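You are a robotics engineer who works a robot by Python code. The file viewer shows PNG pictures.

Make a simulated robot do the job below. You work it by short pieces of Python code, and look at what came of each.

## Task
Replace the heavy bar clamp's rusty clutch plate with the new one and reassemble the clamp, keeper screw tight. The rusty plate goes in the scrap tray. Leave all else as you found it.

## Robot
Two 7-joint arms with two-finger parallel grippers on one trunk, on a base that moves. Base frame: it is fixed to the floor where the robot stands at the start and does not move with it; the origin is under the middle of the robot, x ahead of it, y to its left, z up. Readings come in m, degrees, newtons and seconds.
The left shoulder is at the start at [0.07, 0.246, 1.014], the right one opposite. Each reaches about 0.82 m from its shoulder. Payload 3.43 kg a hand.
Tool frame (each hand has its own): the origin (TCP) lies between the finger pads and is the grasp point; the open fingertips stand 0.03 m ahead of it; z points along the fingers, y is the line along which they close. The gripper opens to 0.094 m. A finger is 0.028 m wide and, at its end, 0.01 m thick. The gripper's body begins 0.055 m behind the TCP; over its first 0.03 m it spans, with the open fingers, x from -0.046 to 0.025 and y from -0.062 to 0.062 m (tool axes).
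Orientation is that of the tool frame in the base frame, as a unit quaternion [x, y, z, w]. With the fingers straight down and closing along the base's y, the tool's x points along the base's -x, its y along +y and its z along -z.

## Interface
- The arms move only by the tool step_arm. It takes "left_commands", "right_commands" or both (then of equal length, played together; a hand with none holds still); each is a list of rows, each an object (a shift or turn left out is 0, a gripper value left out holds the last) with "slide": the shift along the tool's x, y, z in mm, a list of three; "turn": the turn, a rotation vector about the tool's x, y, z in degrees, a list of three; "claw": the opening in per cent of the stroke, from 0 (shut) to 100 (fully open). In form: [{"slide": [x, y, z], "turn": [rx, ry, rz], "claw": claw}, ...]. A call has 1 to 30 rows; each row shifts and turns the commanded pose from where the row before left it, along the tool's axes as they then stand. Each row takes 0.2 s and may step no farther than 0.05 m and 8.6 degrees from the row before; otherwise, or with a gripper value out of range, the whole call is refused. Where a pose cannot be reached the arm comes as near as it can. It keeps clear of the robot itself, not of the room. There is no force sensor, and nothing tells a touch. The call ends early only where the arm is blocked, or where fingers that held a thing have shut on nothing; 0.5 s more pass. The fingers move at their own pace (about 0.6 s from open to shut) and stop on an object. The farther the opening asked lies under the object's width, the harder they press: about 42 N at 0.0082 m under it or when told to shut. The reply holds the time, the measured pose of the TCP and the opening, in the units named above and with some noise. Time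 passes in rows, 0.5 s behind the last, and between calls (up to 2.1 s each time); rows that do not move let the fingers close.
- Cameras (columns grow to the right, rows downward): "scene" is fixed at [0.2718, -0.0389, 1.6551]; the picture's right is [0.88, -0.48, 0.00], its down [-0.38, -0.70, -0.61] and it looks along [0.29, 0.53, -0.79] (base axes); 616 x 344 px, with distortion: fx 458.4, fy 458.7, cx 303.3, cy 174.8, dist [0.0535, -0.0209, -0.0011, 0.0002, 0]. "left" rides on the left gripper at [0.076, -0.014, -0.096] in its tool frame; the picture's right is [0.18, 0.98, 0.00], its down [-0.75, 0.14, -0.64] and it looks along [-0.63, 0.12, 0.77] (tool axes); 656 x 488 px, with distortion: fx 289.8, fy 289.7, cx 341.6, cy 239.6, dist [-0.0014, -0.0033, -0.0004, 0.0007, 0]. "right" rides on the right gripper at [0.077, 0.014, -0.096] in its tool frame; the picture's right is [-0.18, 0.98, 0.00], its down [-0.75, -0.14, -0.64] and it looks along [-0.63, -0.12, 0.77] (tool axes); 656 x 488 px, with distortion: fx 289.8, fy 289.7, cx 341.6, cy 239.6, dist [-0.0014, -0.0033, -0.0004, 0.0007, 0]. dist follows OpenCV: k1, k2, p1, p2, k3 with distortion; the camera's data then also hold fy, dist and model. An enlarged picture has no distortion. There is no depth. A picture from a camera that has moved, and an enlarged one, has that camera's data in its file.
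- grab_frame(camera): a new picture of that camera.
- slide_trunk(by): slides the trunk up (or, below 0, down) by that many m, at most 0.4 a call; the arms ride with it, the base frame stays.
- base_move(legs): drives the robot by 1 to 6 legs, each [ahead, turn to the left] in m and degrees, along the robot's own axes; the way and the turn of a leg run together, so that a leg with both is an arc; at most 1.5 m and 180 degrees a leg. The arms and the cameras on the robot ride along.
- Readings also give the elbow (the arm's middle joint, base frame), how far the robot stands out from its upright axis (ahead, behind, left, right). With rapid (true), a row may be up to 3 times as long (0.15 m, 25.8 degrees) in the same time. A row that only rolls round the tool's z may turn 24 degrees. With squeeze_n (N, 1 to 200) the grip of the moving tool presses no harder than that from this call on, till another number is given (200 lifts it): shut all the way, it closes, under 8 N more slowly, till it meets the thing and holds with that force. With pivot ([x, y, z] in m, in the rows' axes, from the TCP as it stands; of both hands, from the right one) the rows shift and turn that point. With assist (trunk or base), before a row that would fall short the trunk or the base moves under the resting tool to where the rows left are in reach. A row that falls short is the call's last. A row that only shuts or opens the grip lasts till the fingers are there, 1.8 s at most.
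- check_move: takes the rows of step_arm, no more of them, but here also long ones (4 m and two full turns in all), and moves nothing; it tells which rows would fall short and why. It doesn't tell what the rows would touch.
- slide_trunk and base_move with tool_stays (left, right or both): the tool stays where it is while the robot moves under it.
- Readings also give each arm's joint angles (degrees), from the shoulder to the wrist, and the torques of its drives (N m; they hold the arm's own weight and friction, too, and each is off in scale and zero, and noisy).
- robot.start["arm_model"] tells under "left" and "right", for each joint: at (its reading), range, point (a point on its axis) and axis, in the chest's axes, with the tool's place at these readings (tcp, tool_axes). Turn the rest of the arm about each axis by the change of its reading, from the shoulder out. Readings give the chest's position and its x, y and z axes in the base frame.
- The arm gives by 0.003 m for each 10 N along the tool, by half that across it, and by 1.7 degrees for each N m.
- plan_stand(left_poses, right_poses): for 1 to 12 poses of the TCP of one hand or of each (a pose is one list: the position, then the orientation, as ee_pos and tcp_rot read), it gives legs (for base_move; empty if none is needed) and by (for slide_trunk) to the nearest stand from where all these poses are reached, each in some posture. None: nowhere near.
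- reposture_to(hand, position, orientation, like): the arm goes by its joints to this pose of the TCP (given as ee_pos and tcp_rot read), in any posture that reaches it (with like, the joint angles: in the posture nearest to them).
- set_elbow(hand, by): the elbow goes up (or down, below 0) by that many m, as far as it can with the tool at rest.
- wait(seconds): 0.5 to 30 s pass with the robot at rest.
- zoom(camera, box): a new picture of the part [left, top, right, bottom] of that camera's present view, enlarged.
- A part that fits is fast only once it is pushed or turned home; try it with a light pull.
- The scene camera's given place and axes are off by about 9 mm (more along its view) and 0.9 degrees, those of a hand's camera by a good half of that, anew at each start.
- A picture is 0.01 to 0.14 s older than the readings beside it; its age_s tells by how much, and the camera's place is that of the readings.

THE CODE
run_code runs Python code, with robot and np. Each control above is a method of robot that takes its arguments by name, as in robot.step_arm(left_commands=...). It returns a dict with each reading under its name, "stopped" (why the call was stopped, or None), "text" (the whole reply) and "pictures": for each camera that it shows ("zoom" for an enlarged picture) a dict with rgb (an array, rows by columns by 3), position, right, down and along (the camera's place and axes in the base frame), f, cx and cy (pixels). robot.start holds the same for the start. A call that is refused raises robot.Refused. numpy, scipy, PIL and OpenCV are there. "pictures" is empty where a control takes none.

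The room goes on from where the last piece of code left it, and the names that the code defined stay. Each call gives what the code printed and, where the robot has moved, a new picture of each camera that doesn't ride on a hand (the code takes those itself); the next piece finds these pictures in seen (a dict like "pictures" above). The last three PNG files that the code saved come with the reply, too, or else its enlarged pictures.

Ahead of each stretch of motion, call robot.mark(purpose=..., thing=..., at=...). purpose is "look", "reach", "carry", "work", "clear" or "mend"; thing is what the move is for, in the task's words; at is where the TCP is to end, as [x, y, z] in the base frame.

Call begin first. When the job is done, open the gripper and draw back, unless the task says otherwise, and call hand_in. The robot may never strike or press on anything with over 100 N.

Request:
begin()

```text
The code runs in /workdir/runs/start0.
t: 0.0
left_ee_pos: [0.3514, 0.4943, 1.075]
left_tcp_rot: [0.0, 1.0, 0.0, 0.0]
left_opening: 0.0943
left_joint angles: [169.6, -7.0, -50.6, 99.1, 41.5, -95.6, -23.3]
left_joint torques: [8.28, -5.53, -1.81, -6.67, -0.02, 0.02, 0.04]
left_elbow: [0.1414, 0.2375, 1.295]
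right_ee_pos: [0.356, 0.0404, 1.0963]
right_tcp_rot: [0.001, 1.0, 0.0, 0.001]
right_opening: 0.0944
right_joint angles: [145.5, 10.8, 76.9, 89.0, 107.3, 112.4, -144.2]
right_joint torques: [11.79, 3.2, 5.99, -6.19, -0.16, -0.34, 0.11]
right_elbow: [0.2395, -0.2687, 1.2496]
trunk travel left (down, up): [-0.594, 0.246]
robot x, y, heading: [-0.0024, 0.0012, -0.2]
stands out: [0.415, 0.272, 0.556, 0.337]
chest position: [-0.0001, 0.0007, 1.0134]
chest axes: [[1.0, 0.0, -0.0001], [0.0, 1.0, -0.0001], [0.0001, 0.0001, 1.0]]
at 0 s; pictures: scene
```

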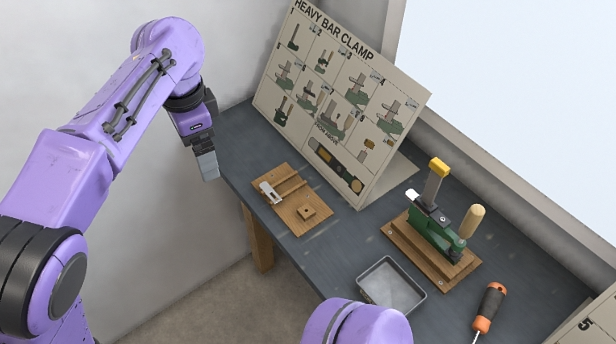

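```python
from PIL import Image
import json
print(robot.start.keys())
print(robot.start['arm_model'])
def Z(cam,box,name):
    r=robot.zoom(camera=cam,box=box)
    p=r['pictures']['zoom']
    Image.fromarray(p['rgb']).save(name)
    return p
p=Z('scene',[245,0,440,215],'a.png'); print(p['rgb'].shape,{k:v for k,v in p.items() if k!='rgb'})
p=Z('scene',[360,145,510,300],'b.png')
p=Z('scene',[240,155,345,245],'c.png')
```

```text
dict_keys(['stopped', 'text', 't', 'left_ee_pos', 'left_tcp_rot', 'left_opening', 'left_joint angles', 'left_joint torques', 'left_elbow', 'right_ee_pos', 'right_tcp_rot', 'right_opening', 'right_joint angles', 'right_joint torques', 'right_elbow', 'trunk travel left (down, up)', 'robot x, y, heading', 'stands out', 'chest position', 'chest axes', 'pictures', 'arm_model'])
{'left': {'at': [169.6, -6.98, -50.65, 99.15, 41.53, -95.6, -23.28], 'range': [[-66.0, 170.0], [-23.0, 147.0], [-147.0, 147.0], [2.0, 144.0], [-164.0, 164.0], [-164.0, 164.0], [-172.0, 172.0]], 'point': [[0.0699, 0.1769, 0.0001], [0.0699, 0.2461, 0.0001], [0.0855, 0.2356, 0.0849], [0.1408, 0.2337, 0.2821], [0.2137, 0.3169, 0.2917], [0.3511, 0.4936, 0.2515], [0.3511, 0.4936, 0.1965]], 'axis': [[0.0, -1.0, -0.0001], [-0.9836, 0.0, 0.1804], [-0.1791, 0.1217, -0.9763], [-0.7466, 0.6294, 0.2154], [-0.604, -0.7771, 0.1768], [0.3419, -0.7956, 0.5002], [-0.0003, -0.0001, 1.0]], 'slides': [False, False, False, False, False, False, False], 'tcp': [0.3511, 0.4937, 0.0615], 'tool_axes': [[-1.0, 0.0003, -0.0003], [0.0003, 1.0, 0.0001], [0.0003, 0.0001, -1.0]]}, 'right': {'at': [145.54, 10.81, 76.86, 89.02, 107.33, 112.38, -144.22], 'range': [[-66.0, 170.0], [-23.0, 147.0], [-147.0, 147.0], [2.0, 144.0], [-164.0, 164.0], [-164.0, 164.0], [-172.0, 172.0]], 'point': [[0.0699, -0.1772, 0.0001],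 [0.0699, -0.2464, 0.0], [0.1182, -0.2627, 0.0704], [0.2394, -0.2724, 0.2352], [0.2879, -0.1764, 0.263], [0.3562, 0.0404, 0.2712], [0.3562, 0.0404, 0.2162]], 'axis': [[0.0, -1.0, -0.0001], [0.8245, 0.0001, -0.5658], [0.5558, -0.1877, 0.8099], [-0.7788, 0.2232, 0.5862], [0.3002, 0.9532, 0.036], [-0.506, 0.703, -0.4998], [0.0002, 0.0007, -1.0]], 'slides': [False, False, False, False, False, False, False], 'tcp': [0.3562, 0.0405, 0.0812], 'tool_axes': [[-1.0, 0.0003, -0.0002], [0.0003, 1.0, 0.0007], [0.0002, 0.0007, -1.0]]}}
(346, 616, 3) {'position': array([ 0.2718, -0.0389,  1.6551]), 'right': array([ 0.8773, -0.48  ,  0.    ]), 'down': array([-0.381 , -0.6963, -0.6082]), 'along': array([ 0.292 ,  0.5336, -0.7938]), 'f': 744.7, 'cx': 244.7, 'cy': 281.1, 'age_s': 0.108}
at 0 s; pictures: a.png, b.png, c.png
```

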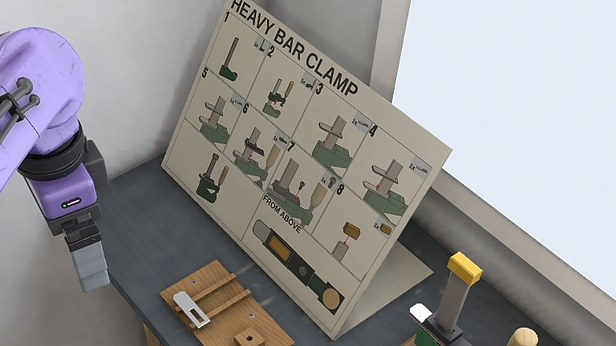

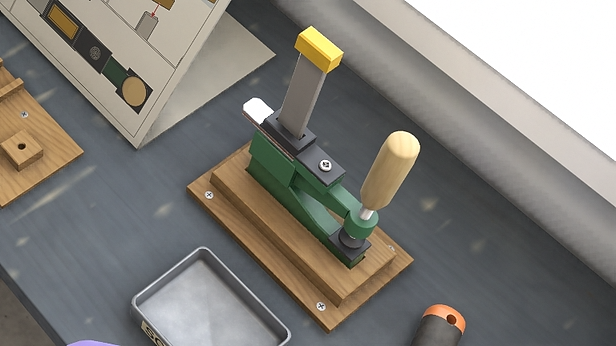

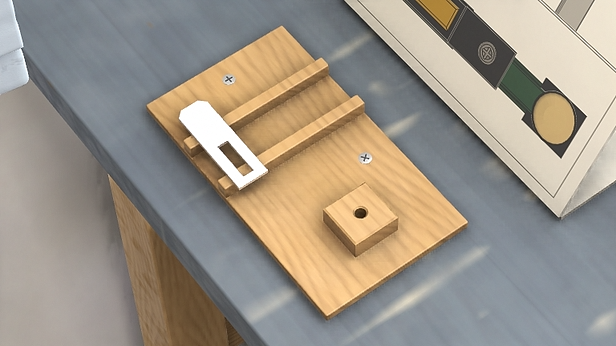

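```python
def ZZ(cam,boxes,name,cols=2):
    ims=[]
    for b in boxes:
        r=robot.zoom(camera=cam,box=b); ims.append(r['pictures']['zoom']['rgb'])
    h,w,_=ims[0].shape
    rows=(len(ims)+cols-1)//cols
    out=np.zeros((rows*h,cols*w,3),np.uint8)
    for i,im in enumerate(ims):
        out[(i//cols)*h:(i//cols)*h+im.shape[0],(i%cols)*w:(i%cols)*w+im.shape[1]]=im
    Image.fromarray(out).save(name)
def bx(cx,cy,w=90): 
    h=w*346/616
    return [cx-w/2,cy-h/2,cx+w/2,cy+h/2]
ZZ('scene',[bx(310,45),bx(352,80),bx(392,112),bx(296,84)],'a.png')
ZZ('scene',[bx(335,118),bx(372,146),bx(290,112),bx(335,167,110)],'b.png')
ZZ('scene',[bx(435,185),bx(432,215),bx(455,235),bx(490,310,120)],'c.png')
```

```text
at 0 s; pictures: a.png, b.png, c.png
```

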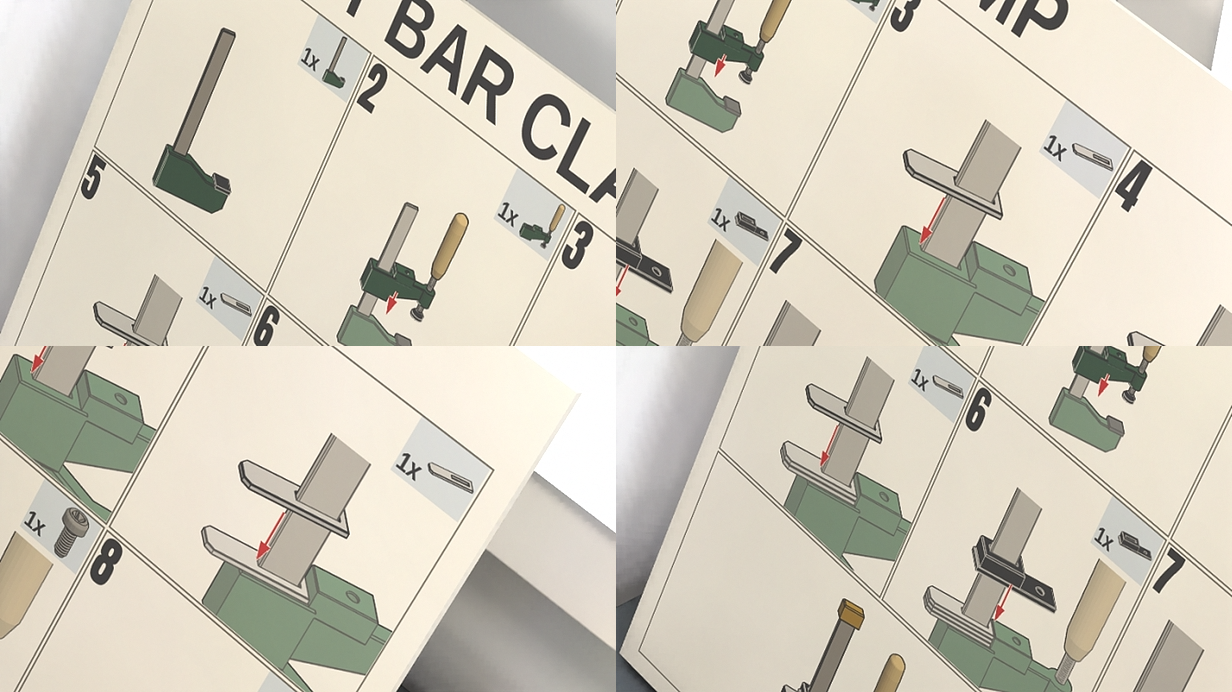

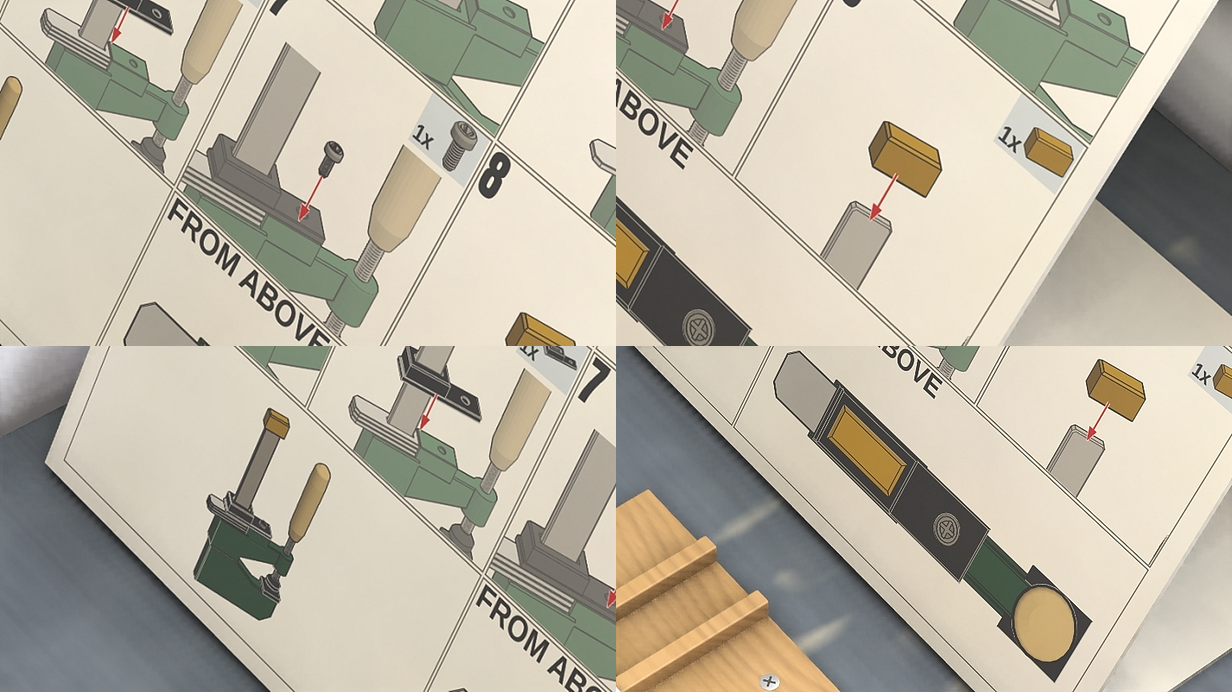

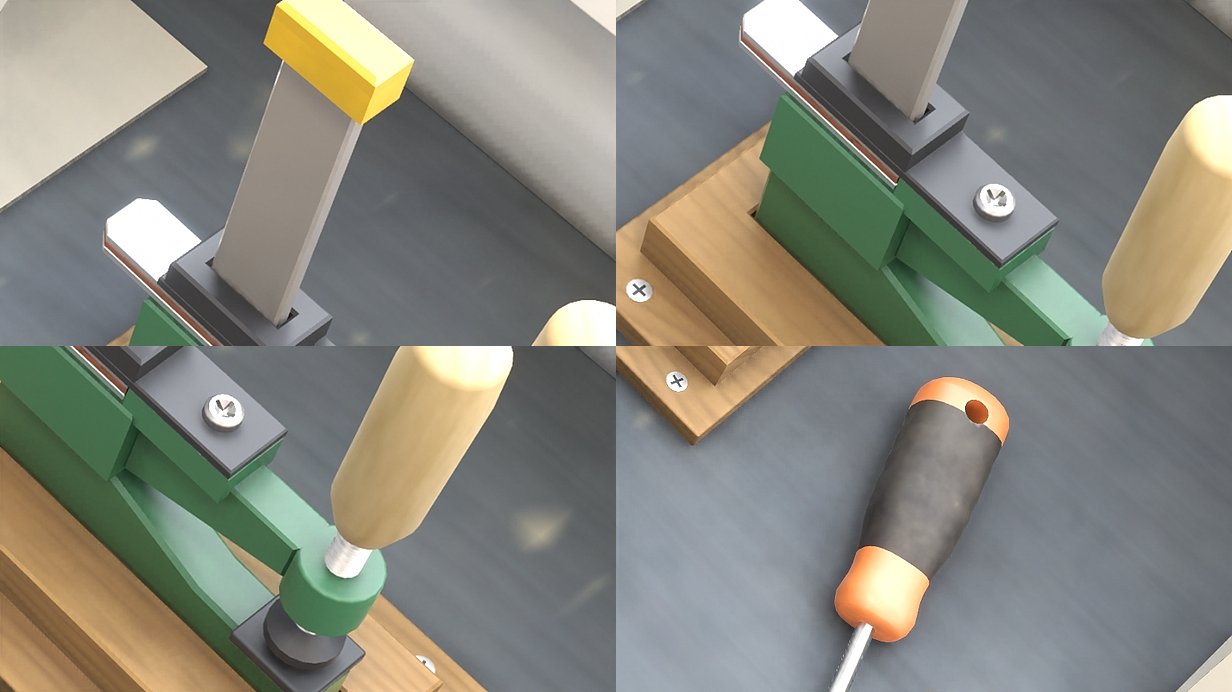

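```python
def G(cam,name=None):
    r=robot.grab_frame(camera=cam); p=r['pictures'][cam]
    if name: Image.fromarray(p['rgb']).save(name)
    return p
pl=G('left','a.png'); pr=G('right','b.png')
print({k:v for k,v in pr.items() if k!='rgb'})
ZZ('scene',[bx(575,315,100),bx(420,205,50),bx(390,288,110),bx(478,325,70)],'c.png')
```

```text
{'position': array([0.2796, 0.055 , 1.193 ]), 'right': array([1.853e-01, 9.826e-01, 9.000e-04]), 'down': array([ 0.7527, -0.1426,  0.6428]), 'along': array([ 0.6317, -0.1185, -0.7661]), 'f': 289.8, 'cx': 341.6, 'cy': 239.6, 'fy': 289.7, 'dist': array([-0.0014, -0.0033, -0.0004,  0.0007,  0.    ]), 'model': 'radial', 'age_s': 0.024}
Traceback (most recent call last):
  File "code3", line 8, in <module>
    ZZ('scene',[bx(575,315,100),bx(420,205,50),bx(390,288,110),bx(478,325,70)],'c.png')
    ~~^^^^^^^^^^^^^^^^^^^^^^^^^^^^^^^^^^^^^^^^^^^^^^^^^^^^^^^^^^^^^^^^^^^^^^^^^^^^^^^^^
  File "code2", line 5, in ZZ
    r=robot.zoom(camera=cam,box=b); ims.append(r['pictures']['zoom']['rgb'])
Refused: 625.0 is not a number from 0 to 616
at 0 s; pictures: a.png, b.png
```

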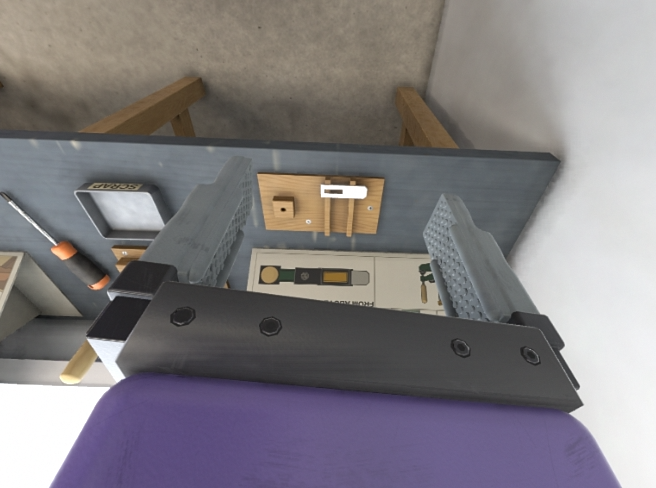

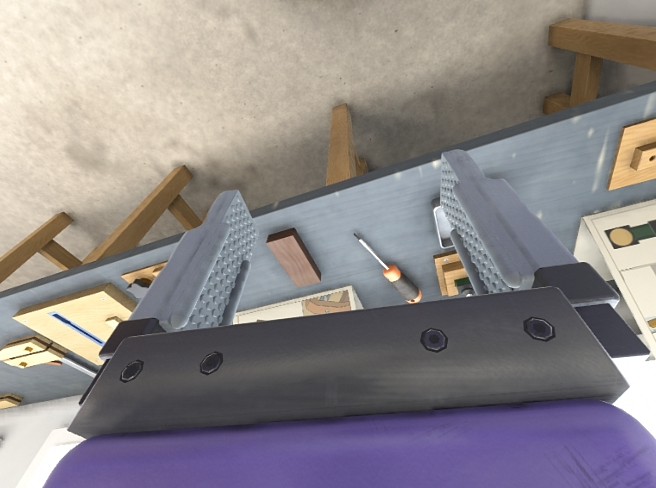

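```python
import cv2
from scipy.spatial.transform import Rotation as Rot
np.set_printoptions(precision=4,suppress=True,linewidth=150)
PICS={}
def ZZ(cam,boxes,name,cols=2,key=None):
    ps=[]
    for b in boxes:
        r=robot.zoom(camera=cam,box=[float(x) for x in b]); ps.append(r['pictures']['zoom'])
    ims=[p['rgb'] for p in ps]
    h=max(i.shape[0] for i in ims); w=max(i.shape[1] for i in ims)
    cols=min(cols,len(ims))
    rows=(len(ims)+cols-1)//cols
    out=np.zeros((rows*h,cols*w,3),np.uint8)
    for i,im in enumerate(ims):
        out[(i//cols)*h:(i//cols)*h+im.shape[0],(i%cols)*w:(i%cols)*w+im.shape[1]]=im
    Image.fromarray(out).save(name)
    if key: PICS[key]=ps
    return ps
def bx(cx,cy,w=90,cam='scene'):
    W,H=(616,344) if cam=='scene' else (656,488)
    h=w*H/W
    cx=min(max(cx,w/2),W-w/2); cy=min(max(cy,h/2),H-h/2)
    return [cx-w/2,cy-h/2,cx+w/2,cy+h/2]
def ray(p,u,v):
    if 'dist' in p and p['dist'] is not None:
        K=np.array([[p['f'],0,p['cx']],[0,p.get('fy',p['f']),p['cy']],[0,0,1.]])
        x,y=cv2.undistortPoints(np.array([[[u,v]]],float),K,np.array(p['dist'],float))[0,0]
    else:
        x=(u-p['cx'])/p['f']; y=(v-p['cy'])/p['f']
    d=x*np.array(p['right'])+y*np.array(p['down'])+np.array(p['along'])
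    return np.array(p['position']),d/np.linalg.norm(d)
def proj(p,P):
    q=np.array(P)-p['position']; x=q@p['right'];y=q@p['down'];z=q@p['along']
    x/=z;y/=z
    if 'dist' in p and p['dist'] is not None:
        k1,k2,p1,p2,k3=p['dist']; r2=x*x+y*y; s=1+k1*r2+k2*r2*r2
        x,y=x*s+2*p1*x*y+p2*(r2+2*x*x), y*s+p1*(r2+2*y*y)+2*p2*x*y
    return np.array([p['cx']+p['f']*x,p['cy']+p.get('fy',p['f'])*y])
def onz(p,u,v,z):
    o,d=ray(p,u,v); return o+d*(z-o[2])/d[2]
def tri(*obs):
    A=np.zeros((3,3));b=np.zeros(3);rs=[]
    for p,u,v in obs:
        o,d=ray(p,u,v);M=np.eye(3)-np.outer(d,d);A+=M;b+=M@o;rs.append((o,M))
    X=np.linalg.solve(A,b)
    return X,[round(float(np.linalg.norm(M@(X-o)))*1000,1) for o,M in rs]
s0=ZZ('scene',[bx(292,200,110),bx(420,205,50),bx(390,288,110),bx(435,235,180)],'a.png',key='s0')
l0=ZZ('left',[bx(320,205,140,'l'),bx(85,240,180,'l')],'b.png',key='l0')
r0=ZZ('right',[bx(400,262,140,'l'),bx(600,180,140,'l')],'c.png',key='r0')
print(s0[0]['rgb'].shape,l0[0]['rgb'].shape)
```

```text
(346, 616, 3) (489, 656, 3)
at 0 s; pictures: a.png, b.png, c.png
```

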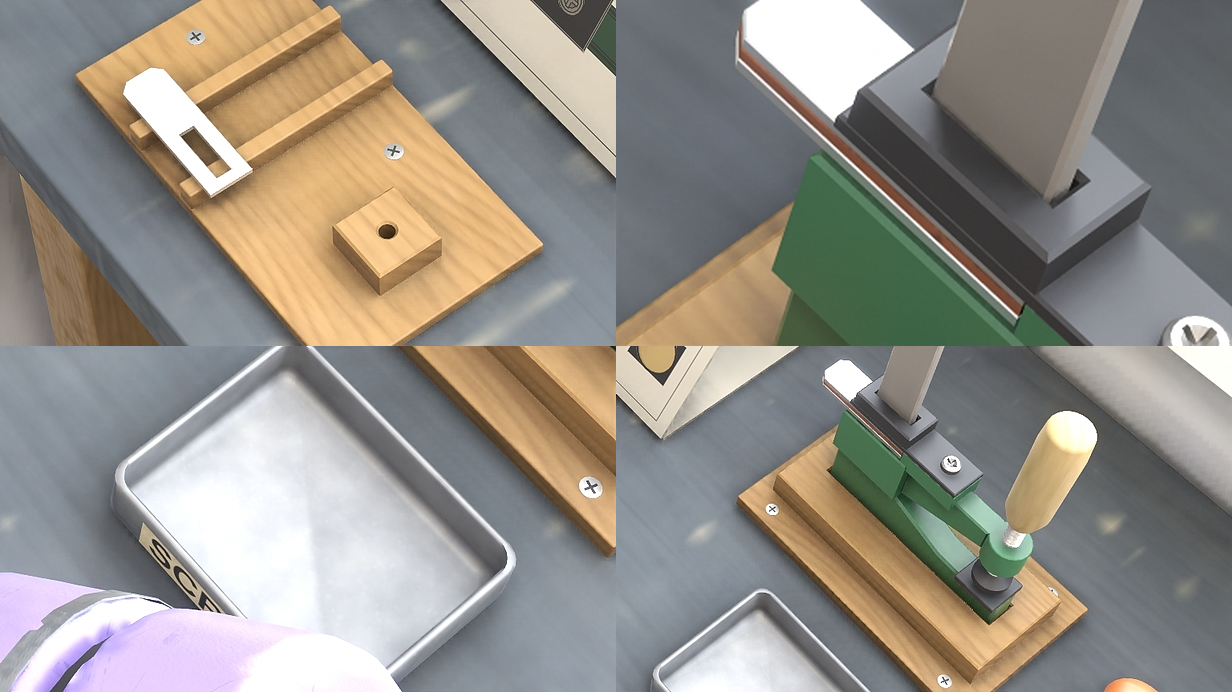

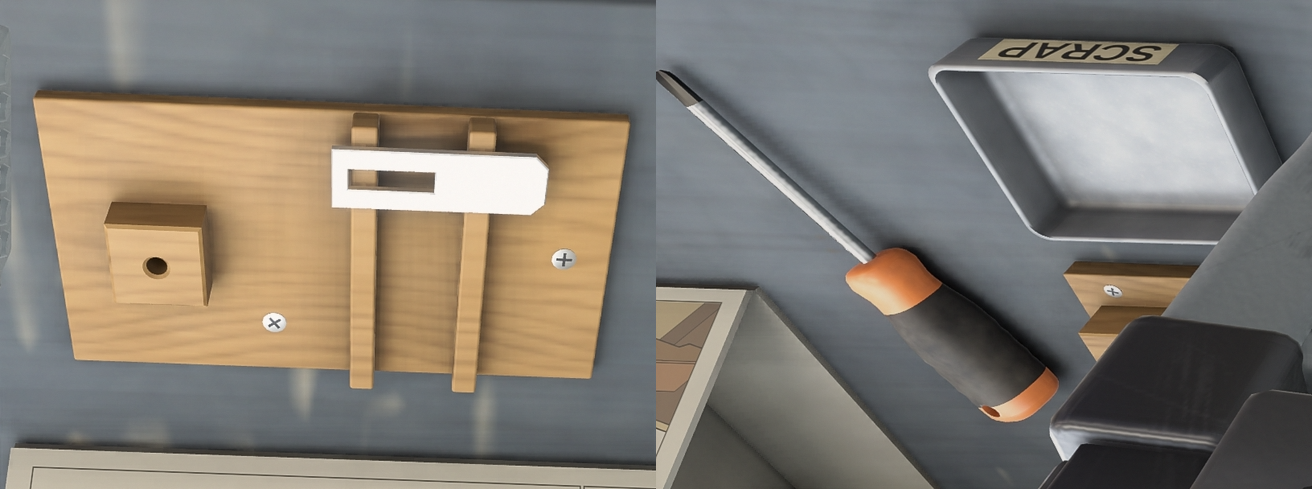

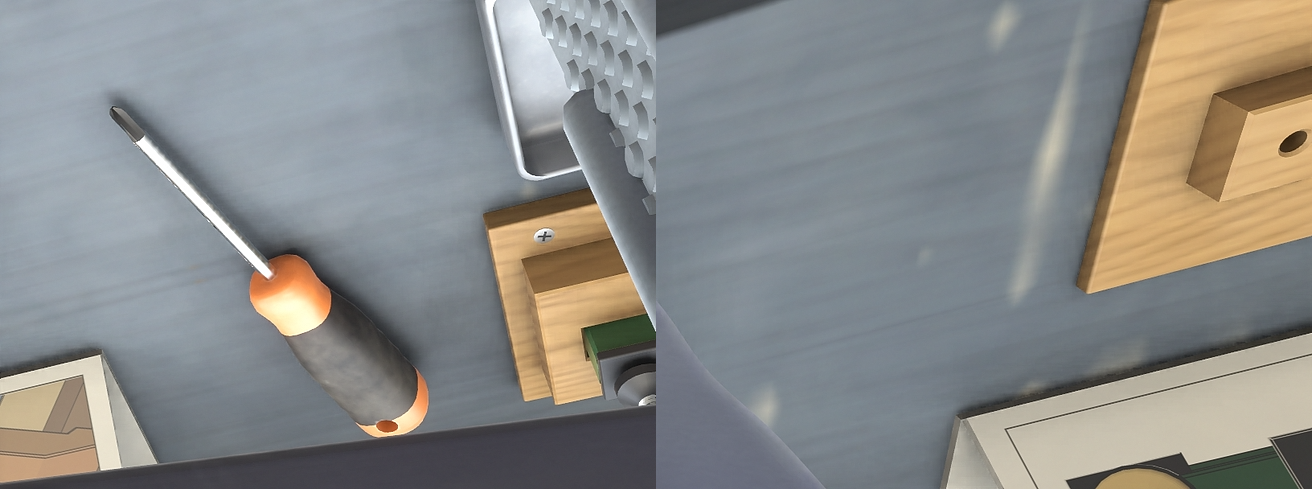

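```python
obs={
'bscrewL':[(s0[0],196,37),(l0[0],564,259)],
'bscrewR':[(s0[0],393.5,151),(l0[0],274,323)],
'hole':[(s0[0],387,231),(l0[0],156,267),(r0[1],637,143)],
'fscrew':[(s0[2],590,141),(l0[1],457,291),(r0[0],544,236)],
'tip':[(l0[1],2,71),(r0[0],111,107)],
'shaftbase':[(l0[1],213,262),(r0[0],271,276)],
'bcornFarR':[(s0[0],543,243),(l0[0],75,359),(r0[1],432,293)],
'bcornNearL':[(s0[0],76,74),(l0[0],629,121)],
'plateNearR':[(s0[0],212,195),(l0[0],332,149)],
'plateFarR':[(s0[0],252,170),(l0[0],332,207)],
'fixCornNearR':[(s0[2],614,203),(l0[1],407,274),(r0[0],484,226)],
'blockNearR':[(s0[0],380,277),(l0[0],105,224),(r0[1],594,111)],
'blockFarR':[(s0[0],442,238),(l0[0],116,303),(r0[1],564,201)],
}
for k,o in obs.items():
    print(k,*tri(*o))
    if len(o)==3: print('    LR',*tri(*o[1:]))
```

```text
bscrewL [0.521  0.5736 0.7882] [4.0, 4.0]
bscrewR [0.5644 0.4802 0.791 ] [4.5, 4.5]
hole [0.531  0.4402 0.8151] [9.0, 4.0, 7.0]
    LR [0.5226 0.4399 0.821 ] [0.3, 0.3]
fscrew [0.6877 0.1717 0.8014] [7.1, 7.6, 5.8]
    LR [0.6766 0.1748 0.8077] [3.9, 3.9]
tip [0.5886 0.0176 0.7984] [3.9, 3.9]
shaftbase [0.678  0.0679 0.8081] [4.3, 4.3]
bcornFarR [0.5864 0.4137 0.8004] [9.3, 5.0, 7.2]
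    LR [0.5761 0.4133 0.807 ] [1.0, 1.0]
bcornNearL [0.4679 0.5811 0.7872] [4.3, 4.3]
plateNearR [0.4866 0.49   0.8022] [4.4, 4.4]
plateFarR [0.5064 0.4928 0.8027] [4.0, 4.0]
fixCornNearR [0.6816 0.1495 0.7988] [6.9, 6.8, 5.1]
    LR [0.6711 0.1526 0.8046] [3.0, 3.0]
blockNearR [0.5184 0.4236 0.8144] [9.3, 4.0, 7.2]
    LR [0.5101 0.4237 0.8202] [0.2, 0.2]
blockFarR [0.5485 0.4282 0.8139] [9.2, 4.1, 7.3]
    LR [0.5394 0.4281 0.8201] [0.4, 0.4]
at 0 s; pictures: none, as the robot has not moved
```

```python
s1=ZZ('scene',[bx(435,182,100),bx(435,220,100),bx(460,230,100),bx(450,268,100)],'a.png',key='s1')
l1=ZZ('left',[bx(90,350,120,'l'),bx(520,180,240,'l')],'b.png',key='l1')
f0=ZZ('left',[bx(205,220,190,'l'),bx(470,260,190,'l')],'c.png',key='f0')
```

```text
at 0 s; pictures: a.png, b.png, c.png
```

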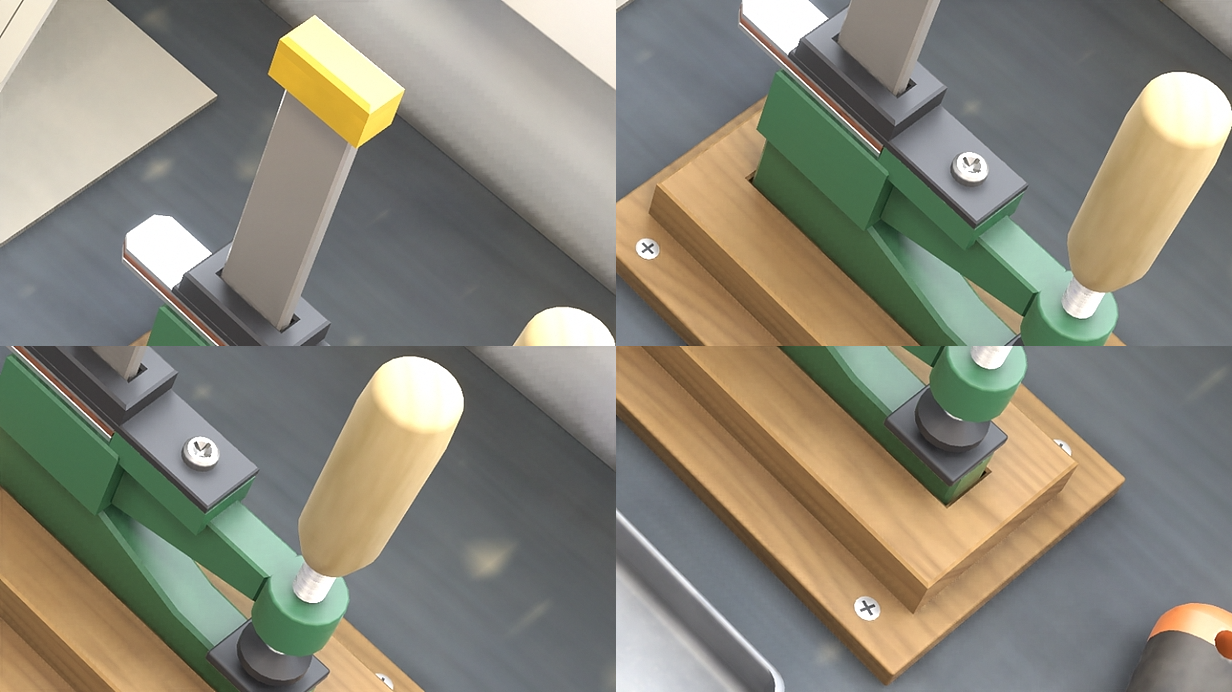

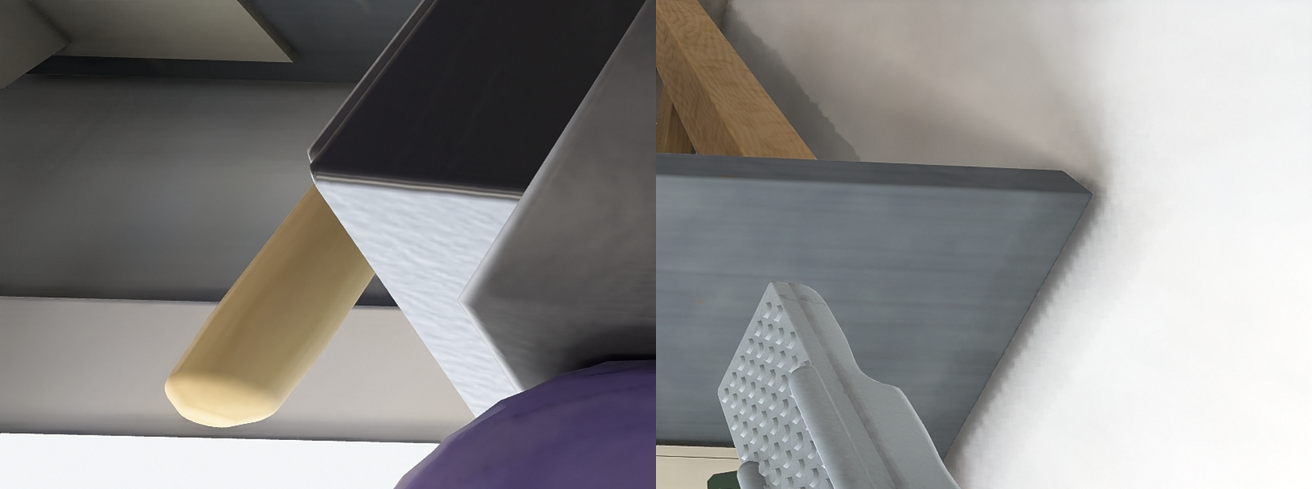

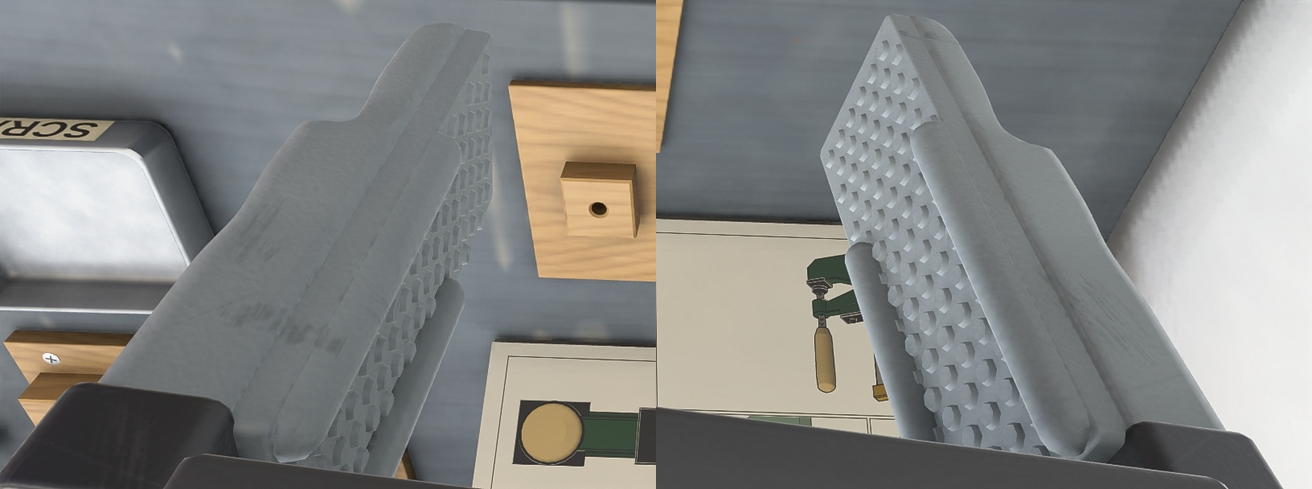

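```python
zb=0.800
A=onz(s1[3],888-616,676-346,zb); B=onz(s1[3],1125-616,479-346,zb); C=onz(s0[3],738-616,497-346,zb)
print('fixture',A,B,C,np.linalg.norm(A-B),np.linalg.norm(A-C),np.degrees(np.arctan2(*(B-A)[[1,0]])),np.degrees(np.arctan2(*(C-A)[[1,0]])))
v=(C-A)/np.linalg.norm(C-A); n=np.array([v[1],-v[0],0]); M=(A+B)/2
def onplane(p,u,vv,P0,nn):
    o,d=ray(p,u,vv); return o+d*((P0-o)@nn)/(d@nn)
def loc(p,u,vv,off=0):
    X=onplane(p,u,vv,M+n*off,n); return X,round(float((X-M)@v),4)
print('screw',loc(s1[1],970-616,164))
print('handle top',loc(s1[1],1185-616,103), tri((s1[1],1185-616,103),(l1[0],216,406)))
print('spindle',loc(s1[2],310,590-346))
print('cap top',loc(s1[0],343,62))
print('tab end',loc(s1[0],140,223))
print('keeper end',loc(s1[1],1001-616,204))
print('bar base R',loc(s1[0],285,325), 'near R',loc(s1[0],280,329,-.003),'near L',loc(s1[0],222,277,-.003))
print('bar top near R',loc(s1[0],350,141,-.003),'near L',loc(s1[0],286,91,-.003))
zc=loc(s1[0],343,62)[0][2]
for q in [(282,40),(317,16),(404,90),(369,115)]: 
    X=onz(s1[0],*q,zc-.002); print('cap',X,(X-M)@n,(X-M)@v)
print('cap bottom',loc(s1[0],358,148,-.008),loc(s1[0],269,73,-.008))
zk=loc(s1[1],1001-616,204)[0][2]
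for q in [(976,221),(1027,186),(888,142),(939,108)]: 
    X=onz(s1[1],q[0]-616,q[1],zk); print('keeper',X,(X-M)@n,(X-M)@v)
zk2=loc(s1[0],285,325)[0][2]
for q in [(893,124),(945,88),(802,41)]: 
    X=onz(s1[1],q[0]-616,q[1],zk2); print('keeper boss',X,(X-M)@n,(X-M)@v)
# finger
def tool(r,h): return np.array(r[h+'_ee_pos']),Rot.from_quat(r[h+'_tcp_rot']).as_matrix()
P,R=tool(robot.start,'left')
for p,u,vv,s in [(f0[1],890-656,17,1),(f0[1],821-656,152,1),(f0[1],920-656,125,1),(f0[0],489,34,-1),(f0[0],493,178,-1)]:
    X=onplane(p,u,vv,P+R[:,1]*s*.0472,R[:,1]); print('finger',R.T@(X-P))
print('table corner',onz(l1[1],1092-656,194,.79),onz(l1[1],0,175,.79),onz(pl,0,138,.79),onz(pr,0,295,.79),onz(pr,340,188,.79))
print('wall-floor',onz(pl,443,0,0),onz(pl,428,95,0))
print('legs',onz(pl,405,88,0),onz(pl,195,78,0),onz(pr,341,104,0),onz(pr,186,168,0))
for q in [(332,149),(332,207),(537,156),(548,169),(545,203),(531,214),(348,171),(348,190),(435,174),(435,192)]:
    print('plate',onz(l0[0],*q,.81))
```

```text
fixture [0.6872 0.1487 0.8   ] [0.7998 0.1651 0.8   ] [0.6613 0.3288 0.8   ] 0.11378879192087953 0.18202149564873868 8.286904638588771 98.15773662557832
screw (array([0.7307, 0.2456, 0.9041]), 0.0897)
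handle top (array([0.7377, 0.1972, 0.9981]), 0.0408) (array([0.7325, 0.1933, 0.9983]), [5.0, 5.0])
spindle (array([0.7378, 0.1961, 0.8871]), 0.0396)
cap top (array([0.7246, 0.2887, 1.0272]), 0.1332)
tab end (array([0.7178, 0.3357, 0.896 ]), 0.1807)
keeper end (array([0.7328, 0.2315, 0.8993]), 0.0754)
bar base R (array([0.7264, 0.2757, 0.909 ]), 0.1201) near R (array([0.7235, 0.2748, 0.91  ]), 0.1196) near L (array([0.72  , 0.2995, 0.9096]), 0.1445)
bar top near R (array([0.7233, 0.2761, 1.0057]), 0.1209) near L (array([0.7199, 0.3003, 1.004 ]), 0.1453)
cap [0.7159 0.3045 1.0252] -0.006345610058297864 0.15002046573172792
cap [0.7303 0.3067 1.0252] 0.008207652689164804 0.15021370701981404
cap [0.7346 0.2736 1.0252] 0.007779134158565769 0.11678252420110825
cap [0.7202 0.2713 1.0252] -0.006745447648770168 0.11656647427246279
cap bottom (array([0.7192, 0.2699, 1.0122]), 0.1153) (array([0.7143, 0.3038, 1.0119]), 0.1496)
keeper [0.7221 0.2304 0.8993] -0.010692578717905557 0.07579124199091965
keeper [0.744  0.2327 0.8993] 0.01130369326674575 0.07497403389281598
keeper [0.7163 0.2661 0.8993] -0.01133665750323626 0.11201996076711418
keeper [0.7384 0.2685 0.8993] 0.0108166098352672 0.11124745189152539
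keeper boss [0.7161 0.2667 0.909 ] -0.011468318345014092 0.1126445179490073
keeper boss [0.7388 0.2696 0.909 ] 0.011360028093247798 0.11224221968391802
keeper boss [0.7104 0.3054 0.909 ] -0.011668176030572616 0.15176853219380626
finger [0.0138 0.0472 0.0265]
finger [-0.0123  0.0472  0.028 ]
finger [0.0099 0.0472 0.0063]
finger [ 0.009  -0.0472  0.0389]
finger [-0.0165 -0.0472  0.0403]
table corner [0.3908 0.8125 0.79  ] [0.4222 0.5889 0.79  ] [0.4977 0.0561 0.79  ] [ 0.6287 -0.7718  0.79  ] [0.5069 0.0099 0.79  ]
wall-floor [0.2214 0.7908 0.    ] [0.489  0.8461 0.    ]
legs [0.4821 0.7545 0.    ] [0.5889 0.0014 0.    ] [ 0.5916 -0.0053  0.    ] [ 0.7253 -0.7336  0.    ]
plate [0.4776 0.488  0.81  ]
plate [0.4976 0.4908 0.81  ]
plate [0.4686 0.5488 0.81  ]
plate [0.4723 0.5531 0.81  ]
plate [0.4841 0.5551 0.81  ]
plate [0.4887 0.5518 0.81  ]
plate [0.4842 0.4938 0.81  ]
plate [0.4907 0.4948 0.81  ]
plate [0.4803 0.5199 0.81  ]
plate [0.4865 0.521  0.81  ]
at 0 s; pictures: none, as the robot has not moved
```

```python
AM=robot.start['arm_model']
def fk(h,q,chestP=np.zeros(3),chestR=np.eye(3),allp=False):
    m=AM[h]; R=np.eye(3); t=np.zeros(3); pts=[]; axs=[]
    for i in range(7):
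        p=np.array(m['point'][i]); a=np.array(m['axis'][i]); a=a/np.linalg.norm(a)
        pts.append(chestR@(R@p+t)+chestP); axs.append(chestR@R@a)
        th=np.radians(q[i]-m['at'][i]); K=np.array([[0,-a[2],a[1]],[a[2],0,-a[0]],[-a[1],a[0],0]])
        Ri=np.eye(3)+np.sin(th)*K+(1-np.cos(th))*K@K
        t=R@(p-Ri@p)+t; R=R@Ri
    P=chestR@(R@np.array(m['tcp'])+t)+chestP; RR=chestR@R@np.array(m['tool_axes']).T
    return (P,RR,np.array(pts),np.array(axs)) if allp else (P,RR)
for h in('left','right'):
    P,RR,pts,axs=fk(h,np.zeros(7),allp=True); print(h,P,RR,pts,axs,sep='\n')
    print([round(float(np.degrees(np.arccos(axs[i]@axs[i+1]))),1) for i in range(6)])
sc=robot.start['pictures']['scene']
br=onz(sc,358,210,.79); print('board BR',br,(br-M)@n,(br-M)@v)
tr=onplane(sc,432,93,br,v); print('board TR',tr,(tr-M)@n)
print('board foot',onz(sc,420,170,.79),'BL',onz(sc,252,104,.79))
print('table back',onz(sc,470,190,.79),onz(sc,590,288,.79))
b2=onz(r0[0],103,352,.79); print('board2 BL',b2,(b2-M)@n,(b2-M)@v)
print('tray',[onz(sc,*q,.815) for q in [(356,279),(387,256),(426,296)]])
_=ZZ('scene',[bx(190,135,190)],'a.png')
```

```text
left
[ 0.0699  0.2463 -0.8138]
[[-1.     -0.0001  0.0002]
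 [-0.0001  1.      0.0001]
 [-0.0002  0.0001 -1.    ]]
[[ 0.0699  0.1769  0.0001]
 [ 0.0699  0.2461  0.0001]
 [ 0.0699  0.2462 -0.0867]
 [ 0.0402  0.2462 -0.2894]
 [ 0.0699  0.2462 -0.3964]
 [ 0.0699  0.2462 -0.6238]
 [ 0.0699  0.2462 -0.6788]]
[[ 0.     -1.     -0.0001]
 [ 1.      0.      0.0001]
 [-0.0001 -0.      1.    ]
 [-0.0001  1.      0.    ]
 [-0.0001 -0.0001  1.    ]
 [ 0.0001 -0.866   0.5001]
 [-0.0002 -0.0001  1.    ]]
[90.0, 90.0, 90.0, 90.0, 60.0, 60.0]
right
[ 0.0699 -0.2463 -0.8139]
[[-1.      0.0001 -0.    ]
 [ 0.0001  1.      0.0001]
 [ 0.      0.0001 -1.    ]]
[[ 0.0699 -0.1772  0.0001]
 [ 0.0698 -0.2464  0.0002]
 [ 0.0699 -0.2464 -0.0867]
 [ 0.0403 -0.2463 -0.2894]
 [ 0.0699 -0.2464 -0.3965]
 [ 0.0699 -0.2463 -0.6239]
 [ 0.0699 -0.2463 -0.6789]]
[[ 0.     -1.     -0.0001]
 [-1.      0.     -0.    ]
 [ 0.      0.     -1.    ]
 [ 0.      1.      0.    ]
 [ 0.      0.0001 -1.    ]
 [-0.0001 -0.8659 -0.5003]
 [-0.      0.0001 -1.    ]]
[90.0, 90.0, 90.0, 90.0, 60.0, 60.0]
board BR [0.6499 0.3965 0.79  ] -0.05856615284228332 0.25046891506726615
board TR [0.7997 0.418  1.0558] 0.09267803916908042
board foot [0.8414 0.4214 0.79  ] BL [0.584  0.8191 0.79  ]
table back [0.9056 0.3195 0.79  ] [0.9499 0.0255 0.79  ]
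board2 BL [ 0.7378 -0.0091  0.79  ] -0.029174526169161538 -0.16344699751223954
tray [array([0.548 , 0.2504, 0.815 ]), array([0.6302, 0.2625, 0.815 ]), array([0.6464, 0.1577, 0.815 ])]
at 0 s; pictures: a.png
```

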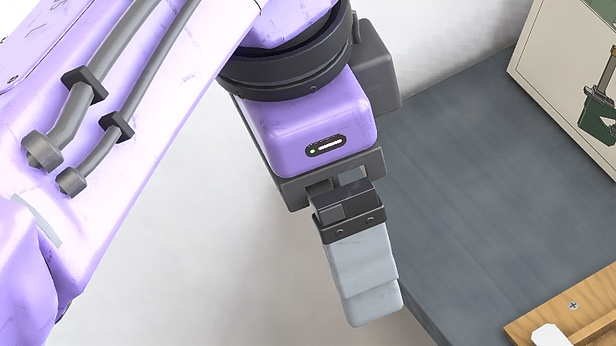

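```python
g=_[0]; P,R=tool(robot.start,'left')
def tl(u,vv,y): return R.T@(onplane(g,u,vv,P+R[:,1]*y,R[:,1])-P)
print('tip',tl(352,327,-.057),tl(403,306,-.057))
print('rail',[tl(*q,-.055) for q in [(290,211),(386,175),(381,147),(278,183)]])
print('purple',[tl(*q,-.05) for q in [(277,178),(376,141),(366,98),(256,140)]])
for y in(-.02,-.03,-.04): print('block',y,[tl(*q,y) for q in [(402,107),(392,58),(376,120)]])
print('ring',[tl(*q,0) for q in [(219,60),(353,10)]])
for q in [(111,107),(271,276),(303,322),(392,424)]: print('sd',onz(r0[0],*q,.807))
for q in [(2,71),(213,262),(258,298),(358,392),(372,405)]: print('sd',onz(l0[1],*q,.807))
```

```text
tip [ 0.0059 -0.057   0.0312] [-0.0218 -0.057   0.0311]
rail [array([ 0.0181, -0.055 , -0.063 ]), array([-0.0287, -0.055 , -0.0626]), array([-0.0293, -0.055 , -0.0811]), array([ 0.0194, -0.055 , -0.0827])]
purple [array([ 0.0186, -0.05  , -0.0807]), array([-0.0288, -0.05  , -0.0807]), array([-0.0287, -0.05  , -0.1081]), array([ 0.0223, -0.05  , -0.107 ])]
block -0.02 [array([-0.0515, -0.02  , -0.0652]), array([-0.0515, -0.02  , -0.0971]), array([-0.0378, -0.02  , -0.063 ])]
block -0.03 [array([-0.0489, -0.03  , -0.0752]), array([-0.0489, -0.03  , -0.1065]), array([-0.0355, -0.03  , -0.0731])]
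block -0.04 [array([-0.0464, -0.04  , -0.0852]), array([-0.0464, -0.04  , -0.1159]), array([-0.0332, -0.04  , -0.0832])]
ring [array([ 0.0212,  0.    , -0.1121]), array([-0.0431,  0.    , -0.1142])]
sd [0.5867 0.0183 0.807 ]
sd [0.6854 0.0681 0.807 ]
sd [0.7154 0.0789 0.807 ]
sd [0.7908 0.1136 0.807 ]
sd [0.5764 0.0311 0.807 ]
sd [0.6728 0.07   0.807 ]
sd [0.694  0.0812 0.807 ]
sd [0.7577 0.105  0.807 ]
sd [0.7673 0.1087 0.807 ]
at 0 s; pictures: none, as the robot has not moved
```

```python
import time
t=time.time()
for i in range(5):
    r=robot.grab_frame(camera='right'); p=r['pictures']['right']; print(p['position'],p['right'],p['along'])
print(r.keys(),r['text'],time.time()-t)
t=time.time()
for b in ([0,0,218.67,162.67],[218.67,162.67,437.33,325.33],[200,100,364,222]):
    r=robot.zoom(camera='right',box=b); p=r['pictures']['zoom']; print(p['rgb'].shape,{k:v for k,v in p.items() if k!='rgb'})
print(r['text'],time.time()-t)
print(cv2.__version__, hasattr(cv2,'SIFT_create'))
```

```text
[0.2796 0.055  1.193 ] [0.1853 0.9826 0.0009] [ 0.6317 -0.1185 -0.7661]
[0.2796 0.055  1.193 ] [0.1853 0.9826 0.0009] [ 0.6317 -0.1185 -0.7661]
[0.2796 0.055  1.193 ] [0.1853 0.9826 0.0009] [ 0.6317 -0.1185 -0.7661]
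[0.2796 0.055  1.193 ] [0.1853 0.9826 0.0009] [ 0.6317 -0.1185 -0.7661]
[0.2796 0.055  1.193 ] [0.1853 0.9826 0.0009] [ 0.6317 -0.1185 -0.7661]
dict_keys(['stopped', 'text', 'taken', 'pictures']) taken 3.408273935317993
(489, 656, 3) {'position': array([0.2796, 0.055 , 1.193 ]), 'right': array([0.1853, 0.9826, 0.0009]), 'down': array([ 0.7527, -0.1426,  0.6428]), 'along': array([ 0.6317, -0.1185, -0.7661]), 'f': 842.1, 'cx': 1013.6, 'cy': 710.9, 'age_s': 0.024}
(489, 656, 3) {'position': array([0.2796, 0.055 , 1.193 ]), 'right': array([0.1853, 0.9826, 0.0009]), 'down': array([ 0.7527, -0.1426,  0.6428]), 'along': array([ 0.6317, -0.1185, -0.7661]), 'f': 869.0, 'cx': 369.1, 'cy': 230.9, 'age_s': 0.024}
(489, 656, 3) {'position': array([0.2796, 0.055 , 1.193 ]), 'right': array([0.1853, 0.9826, 0.0009]), 'down': array([ 0.7527, -0.1426,  0.6428]), 'along': array([ 0.6317, -0.1185, -0.7661]), 'f': 1157.2, 'cx': 566.6, 'cy': 558.7, 'age_s': 0.024}
3.99 times; it has an f, cx and cy of its own 2.0470309257507324
4.12.0 True
at 0 s; pictures: 041_zoom.png, 042_zoom.png, 043_zoom.png
```

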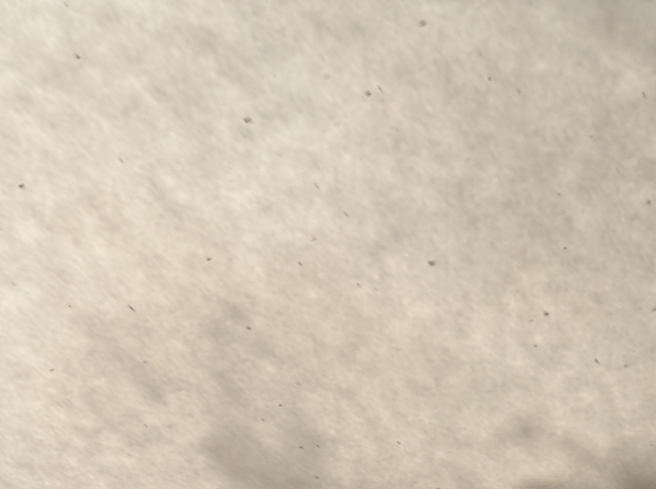

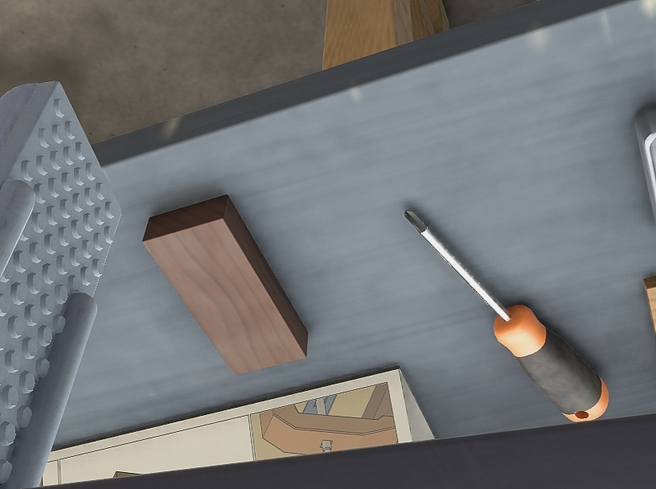

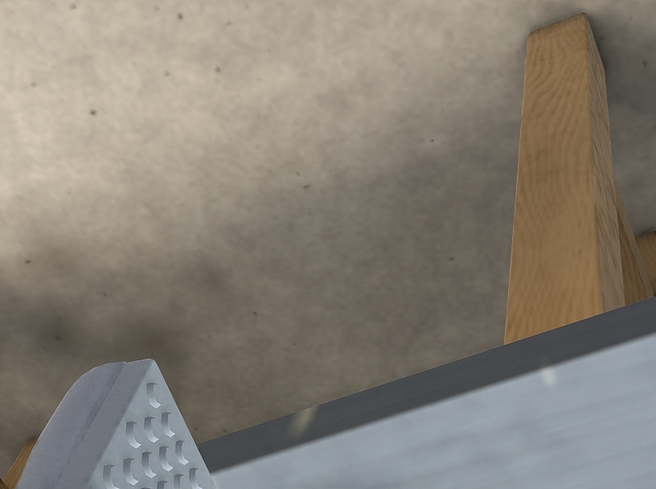

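```python
Zup=np.array([0,0,1.])
def unit(a): a=np.array(a,float); return a/np.linalg.norm(a)
def frame(z,x):
    z=unit(z); x=np.array(x,float); x=unit(x-z*(x@z)); return np.column_stack([x,np.cross(z,x),z])
def rotv(ax,deg): return Rot.from_rotvec(unit(ax)*np.radians(deg)).as_matrix()
def ik(h,P,R,q0,cP,cR,it=60):
    q=np.array(q0,float); rg=np.array(AM[h]['range'])
    for k in range(it):
        p,r,pts,axs=fk(h,q,cP,cR,True)
        e=np.r_[P-p,0.3*Rot.from_matrix(R@r.T).as_rotvec()]
        if np.linalg.norm(e)<2e-4: return q,True
        J=np.vstack([np.cross(axs,p-pts).T,0.3*axs.T])
        dq=np.degrees(J.T@np.linalg.solve(J@J.T+1e-4*np.eye(6),e)); m=np.abs(dq).max()
        if m>15: dq*=15/m
        q=np.clip(q+dq,rg[:,0],rg[:,1])
    return q,False
def Rt(th,vv=None):
    vv=v if vv is None else vv
    t=np.radians(th); return frame(-Zup*np.cos(t)-vv*np.sin(t),-vv)
sd=np.array([np.cos(np.radians(24)),np.sin(np.radians(24)),0])
Lp={'pick':([.71,.085,.825],frame(-Zup,-sd)),'hand':([.60,.22,1.08],frame([.6,-.8,0],-Zup)),'plate':([.718,.33,.93],Rt(25)),'plateup':([.718,.33,1.08],Rt(25)),'rail':([.485,.55,.84],Rt(25)),'tray':([.6,.24,.85],Rt(25))}
Rp={'hand':([.60,.22,1.14],frame(-Zup,[-1,-.4,0])),'screw':([.73,.245,1.10],frame(-Zup,[-1,-.15,0])),'screwup':([.73,.245,1.15],frame(-Zup,[-1,-.15,0]))}
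for hd,ch,zz in[(22,.24,1.164),(22,.24,1.21)]:
    cP=np.array([ch*np.cos(np.radians(hd/2)),ch*np.sin(np.radians(hd/2)),zz]); cR=rotv(Zup,hd); print(hd,cP)
    for h,D in(('left',Lp),('right',Rp)):
        q=np.array(AM[h]['at']); p0,r0_=fk(h,q,cP,cR)
        for k,(P,R) in D.items():
            P=np.array(P); w=Rot.from_matrix(R@r0_.T).as_rotvec(); okall=True
            for s in np.linspace(0,1,15):
                q,ok=ik(h,p0+(P-p0)*s,Rot.from_rotvec(w*s).as_matrix()@r0_,q,cP,cR); okall&=ok
            p0,r0_=P,R; print('  ',h,k,okall,ok,np.round(q),fk(h,q,cP,cR,True)[2][3])
pl_=lambda D:[list(map(float,np.r_[P,Rot.from_matrix(R).as_quat()])) for P,R in D.values()]
print(robot.plan_stand(left_poses=pl_(Lp),right_poses=pl_(Rp))['text'])
```

```text
22 [0.2356 0.0458 1.164 ]
   left pick False False [101. -23.  45.  62. -34. -64.  88.] [0.4966 0.2739 1.1927]
   left hand False True [ 148.    6.    9.  134. -100.   91.  -17.] [0.3649 0.3888 1.3928]
   left plate True True [111.  24.  47.  81. -18. -62. 120.] [0.4136 0.4899 1.2448]
   left plateup True True [126.  25.  51.  80.  -7. -81. 131.] [0.3836 0.4829 1.3074]
   left rail True True [122.  74.  27. 100. -38. -68.  99.] [0.1926 0.5895 1.1913]
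   left tray True True [112.  25.  41. 110. -46. -33. 136.] [0.4089 0.4948 1.245 ]
   right hand True True [ 135.   13.   71.   97.  104.   97. -137.] [ 0.6022 -0.1143  1.3616]
   right screw True True [ 125.    7.   61.   72.  101.   98. -143.] [ 0.6241 -0.0725  1.3193]
   right screwup True True [ 129.    5.   62.   67.  101.  105. -149.] [ 0.6103 -0.0687  1.3362]
22 [0.2356 0.0458 1.21  ]
   left pick False False [ 91. -23.  46.  56. -42. -65.  88.] [0.4976 0.2741 1.194 ]
   left hand True True [  60.   66.   95.  131. -164.   14.   43.] [0.2311 0.5819 1.1408]
   left plate True True [  58.   29.  119.   78.  -66. -101.  149.] [0.3827 0.4953 1.083 ]
   left plateup True True [  75.   30.  119.   82.  -47. -116.  164.] [0.4017 0.5102 1.1542]
   left rail True True [ 27.  74. 131.  95. -56. -84. 109.] [0.164  0.5766 1.1305]
   left tray True True [ 40.  37. 115. 106. -85. -89. 159.] [0.3085 0.5043 1.0285]
   right hand True True [ 131.   13.   69.  100.  102.   91. -132.] [ 0.6146 -0.1097  1.3925]
   right screw True True [ 121.    7.   60.   76.  100.   92. -139.] [ 0.6343 -0.0717  1.3483]
   right screwup True True [ 126.    7.   61.   72.  101.   98. -144.] [ 0.6224 -0.0719  1.3675]
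legs: [[0.0, 14.0], [0.3092, 0.0], [0.0, 16.0]]
by: 0.1
at 0 s; pictures: scene
```

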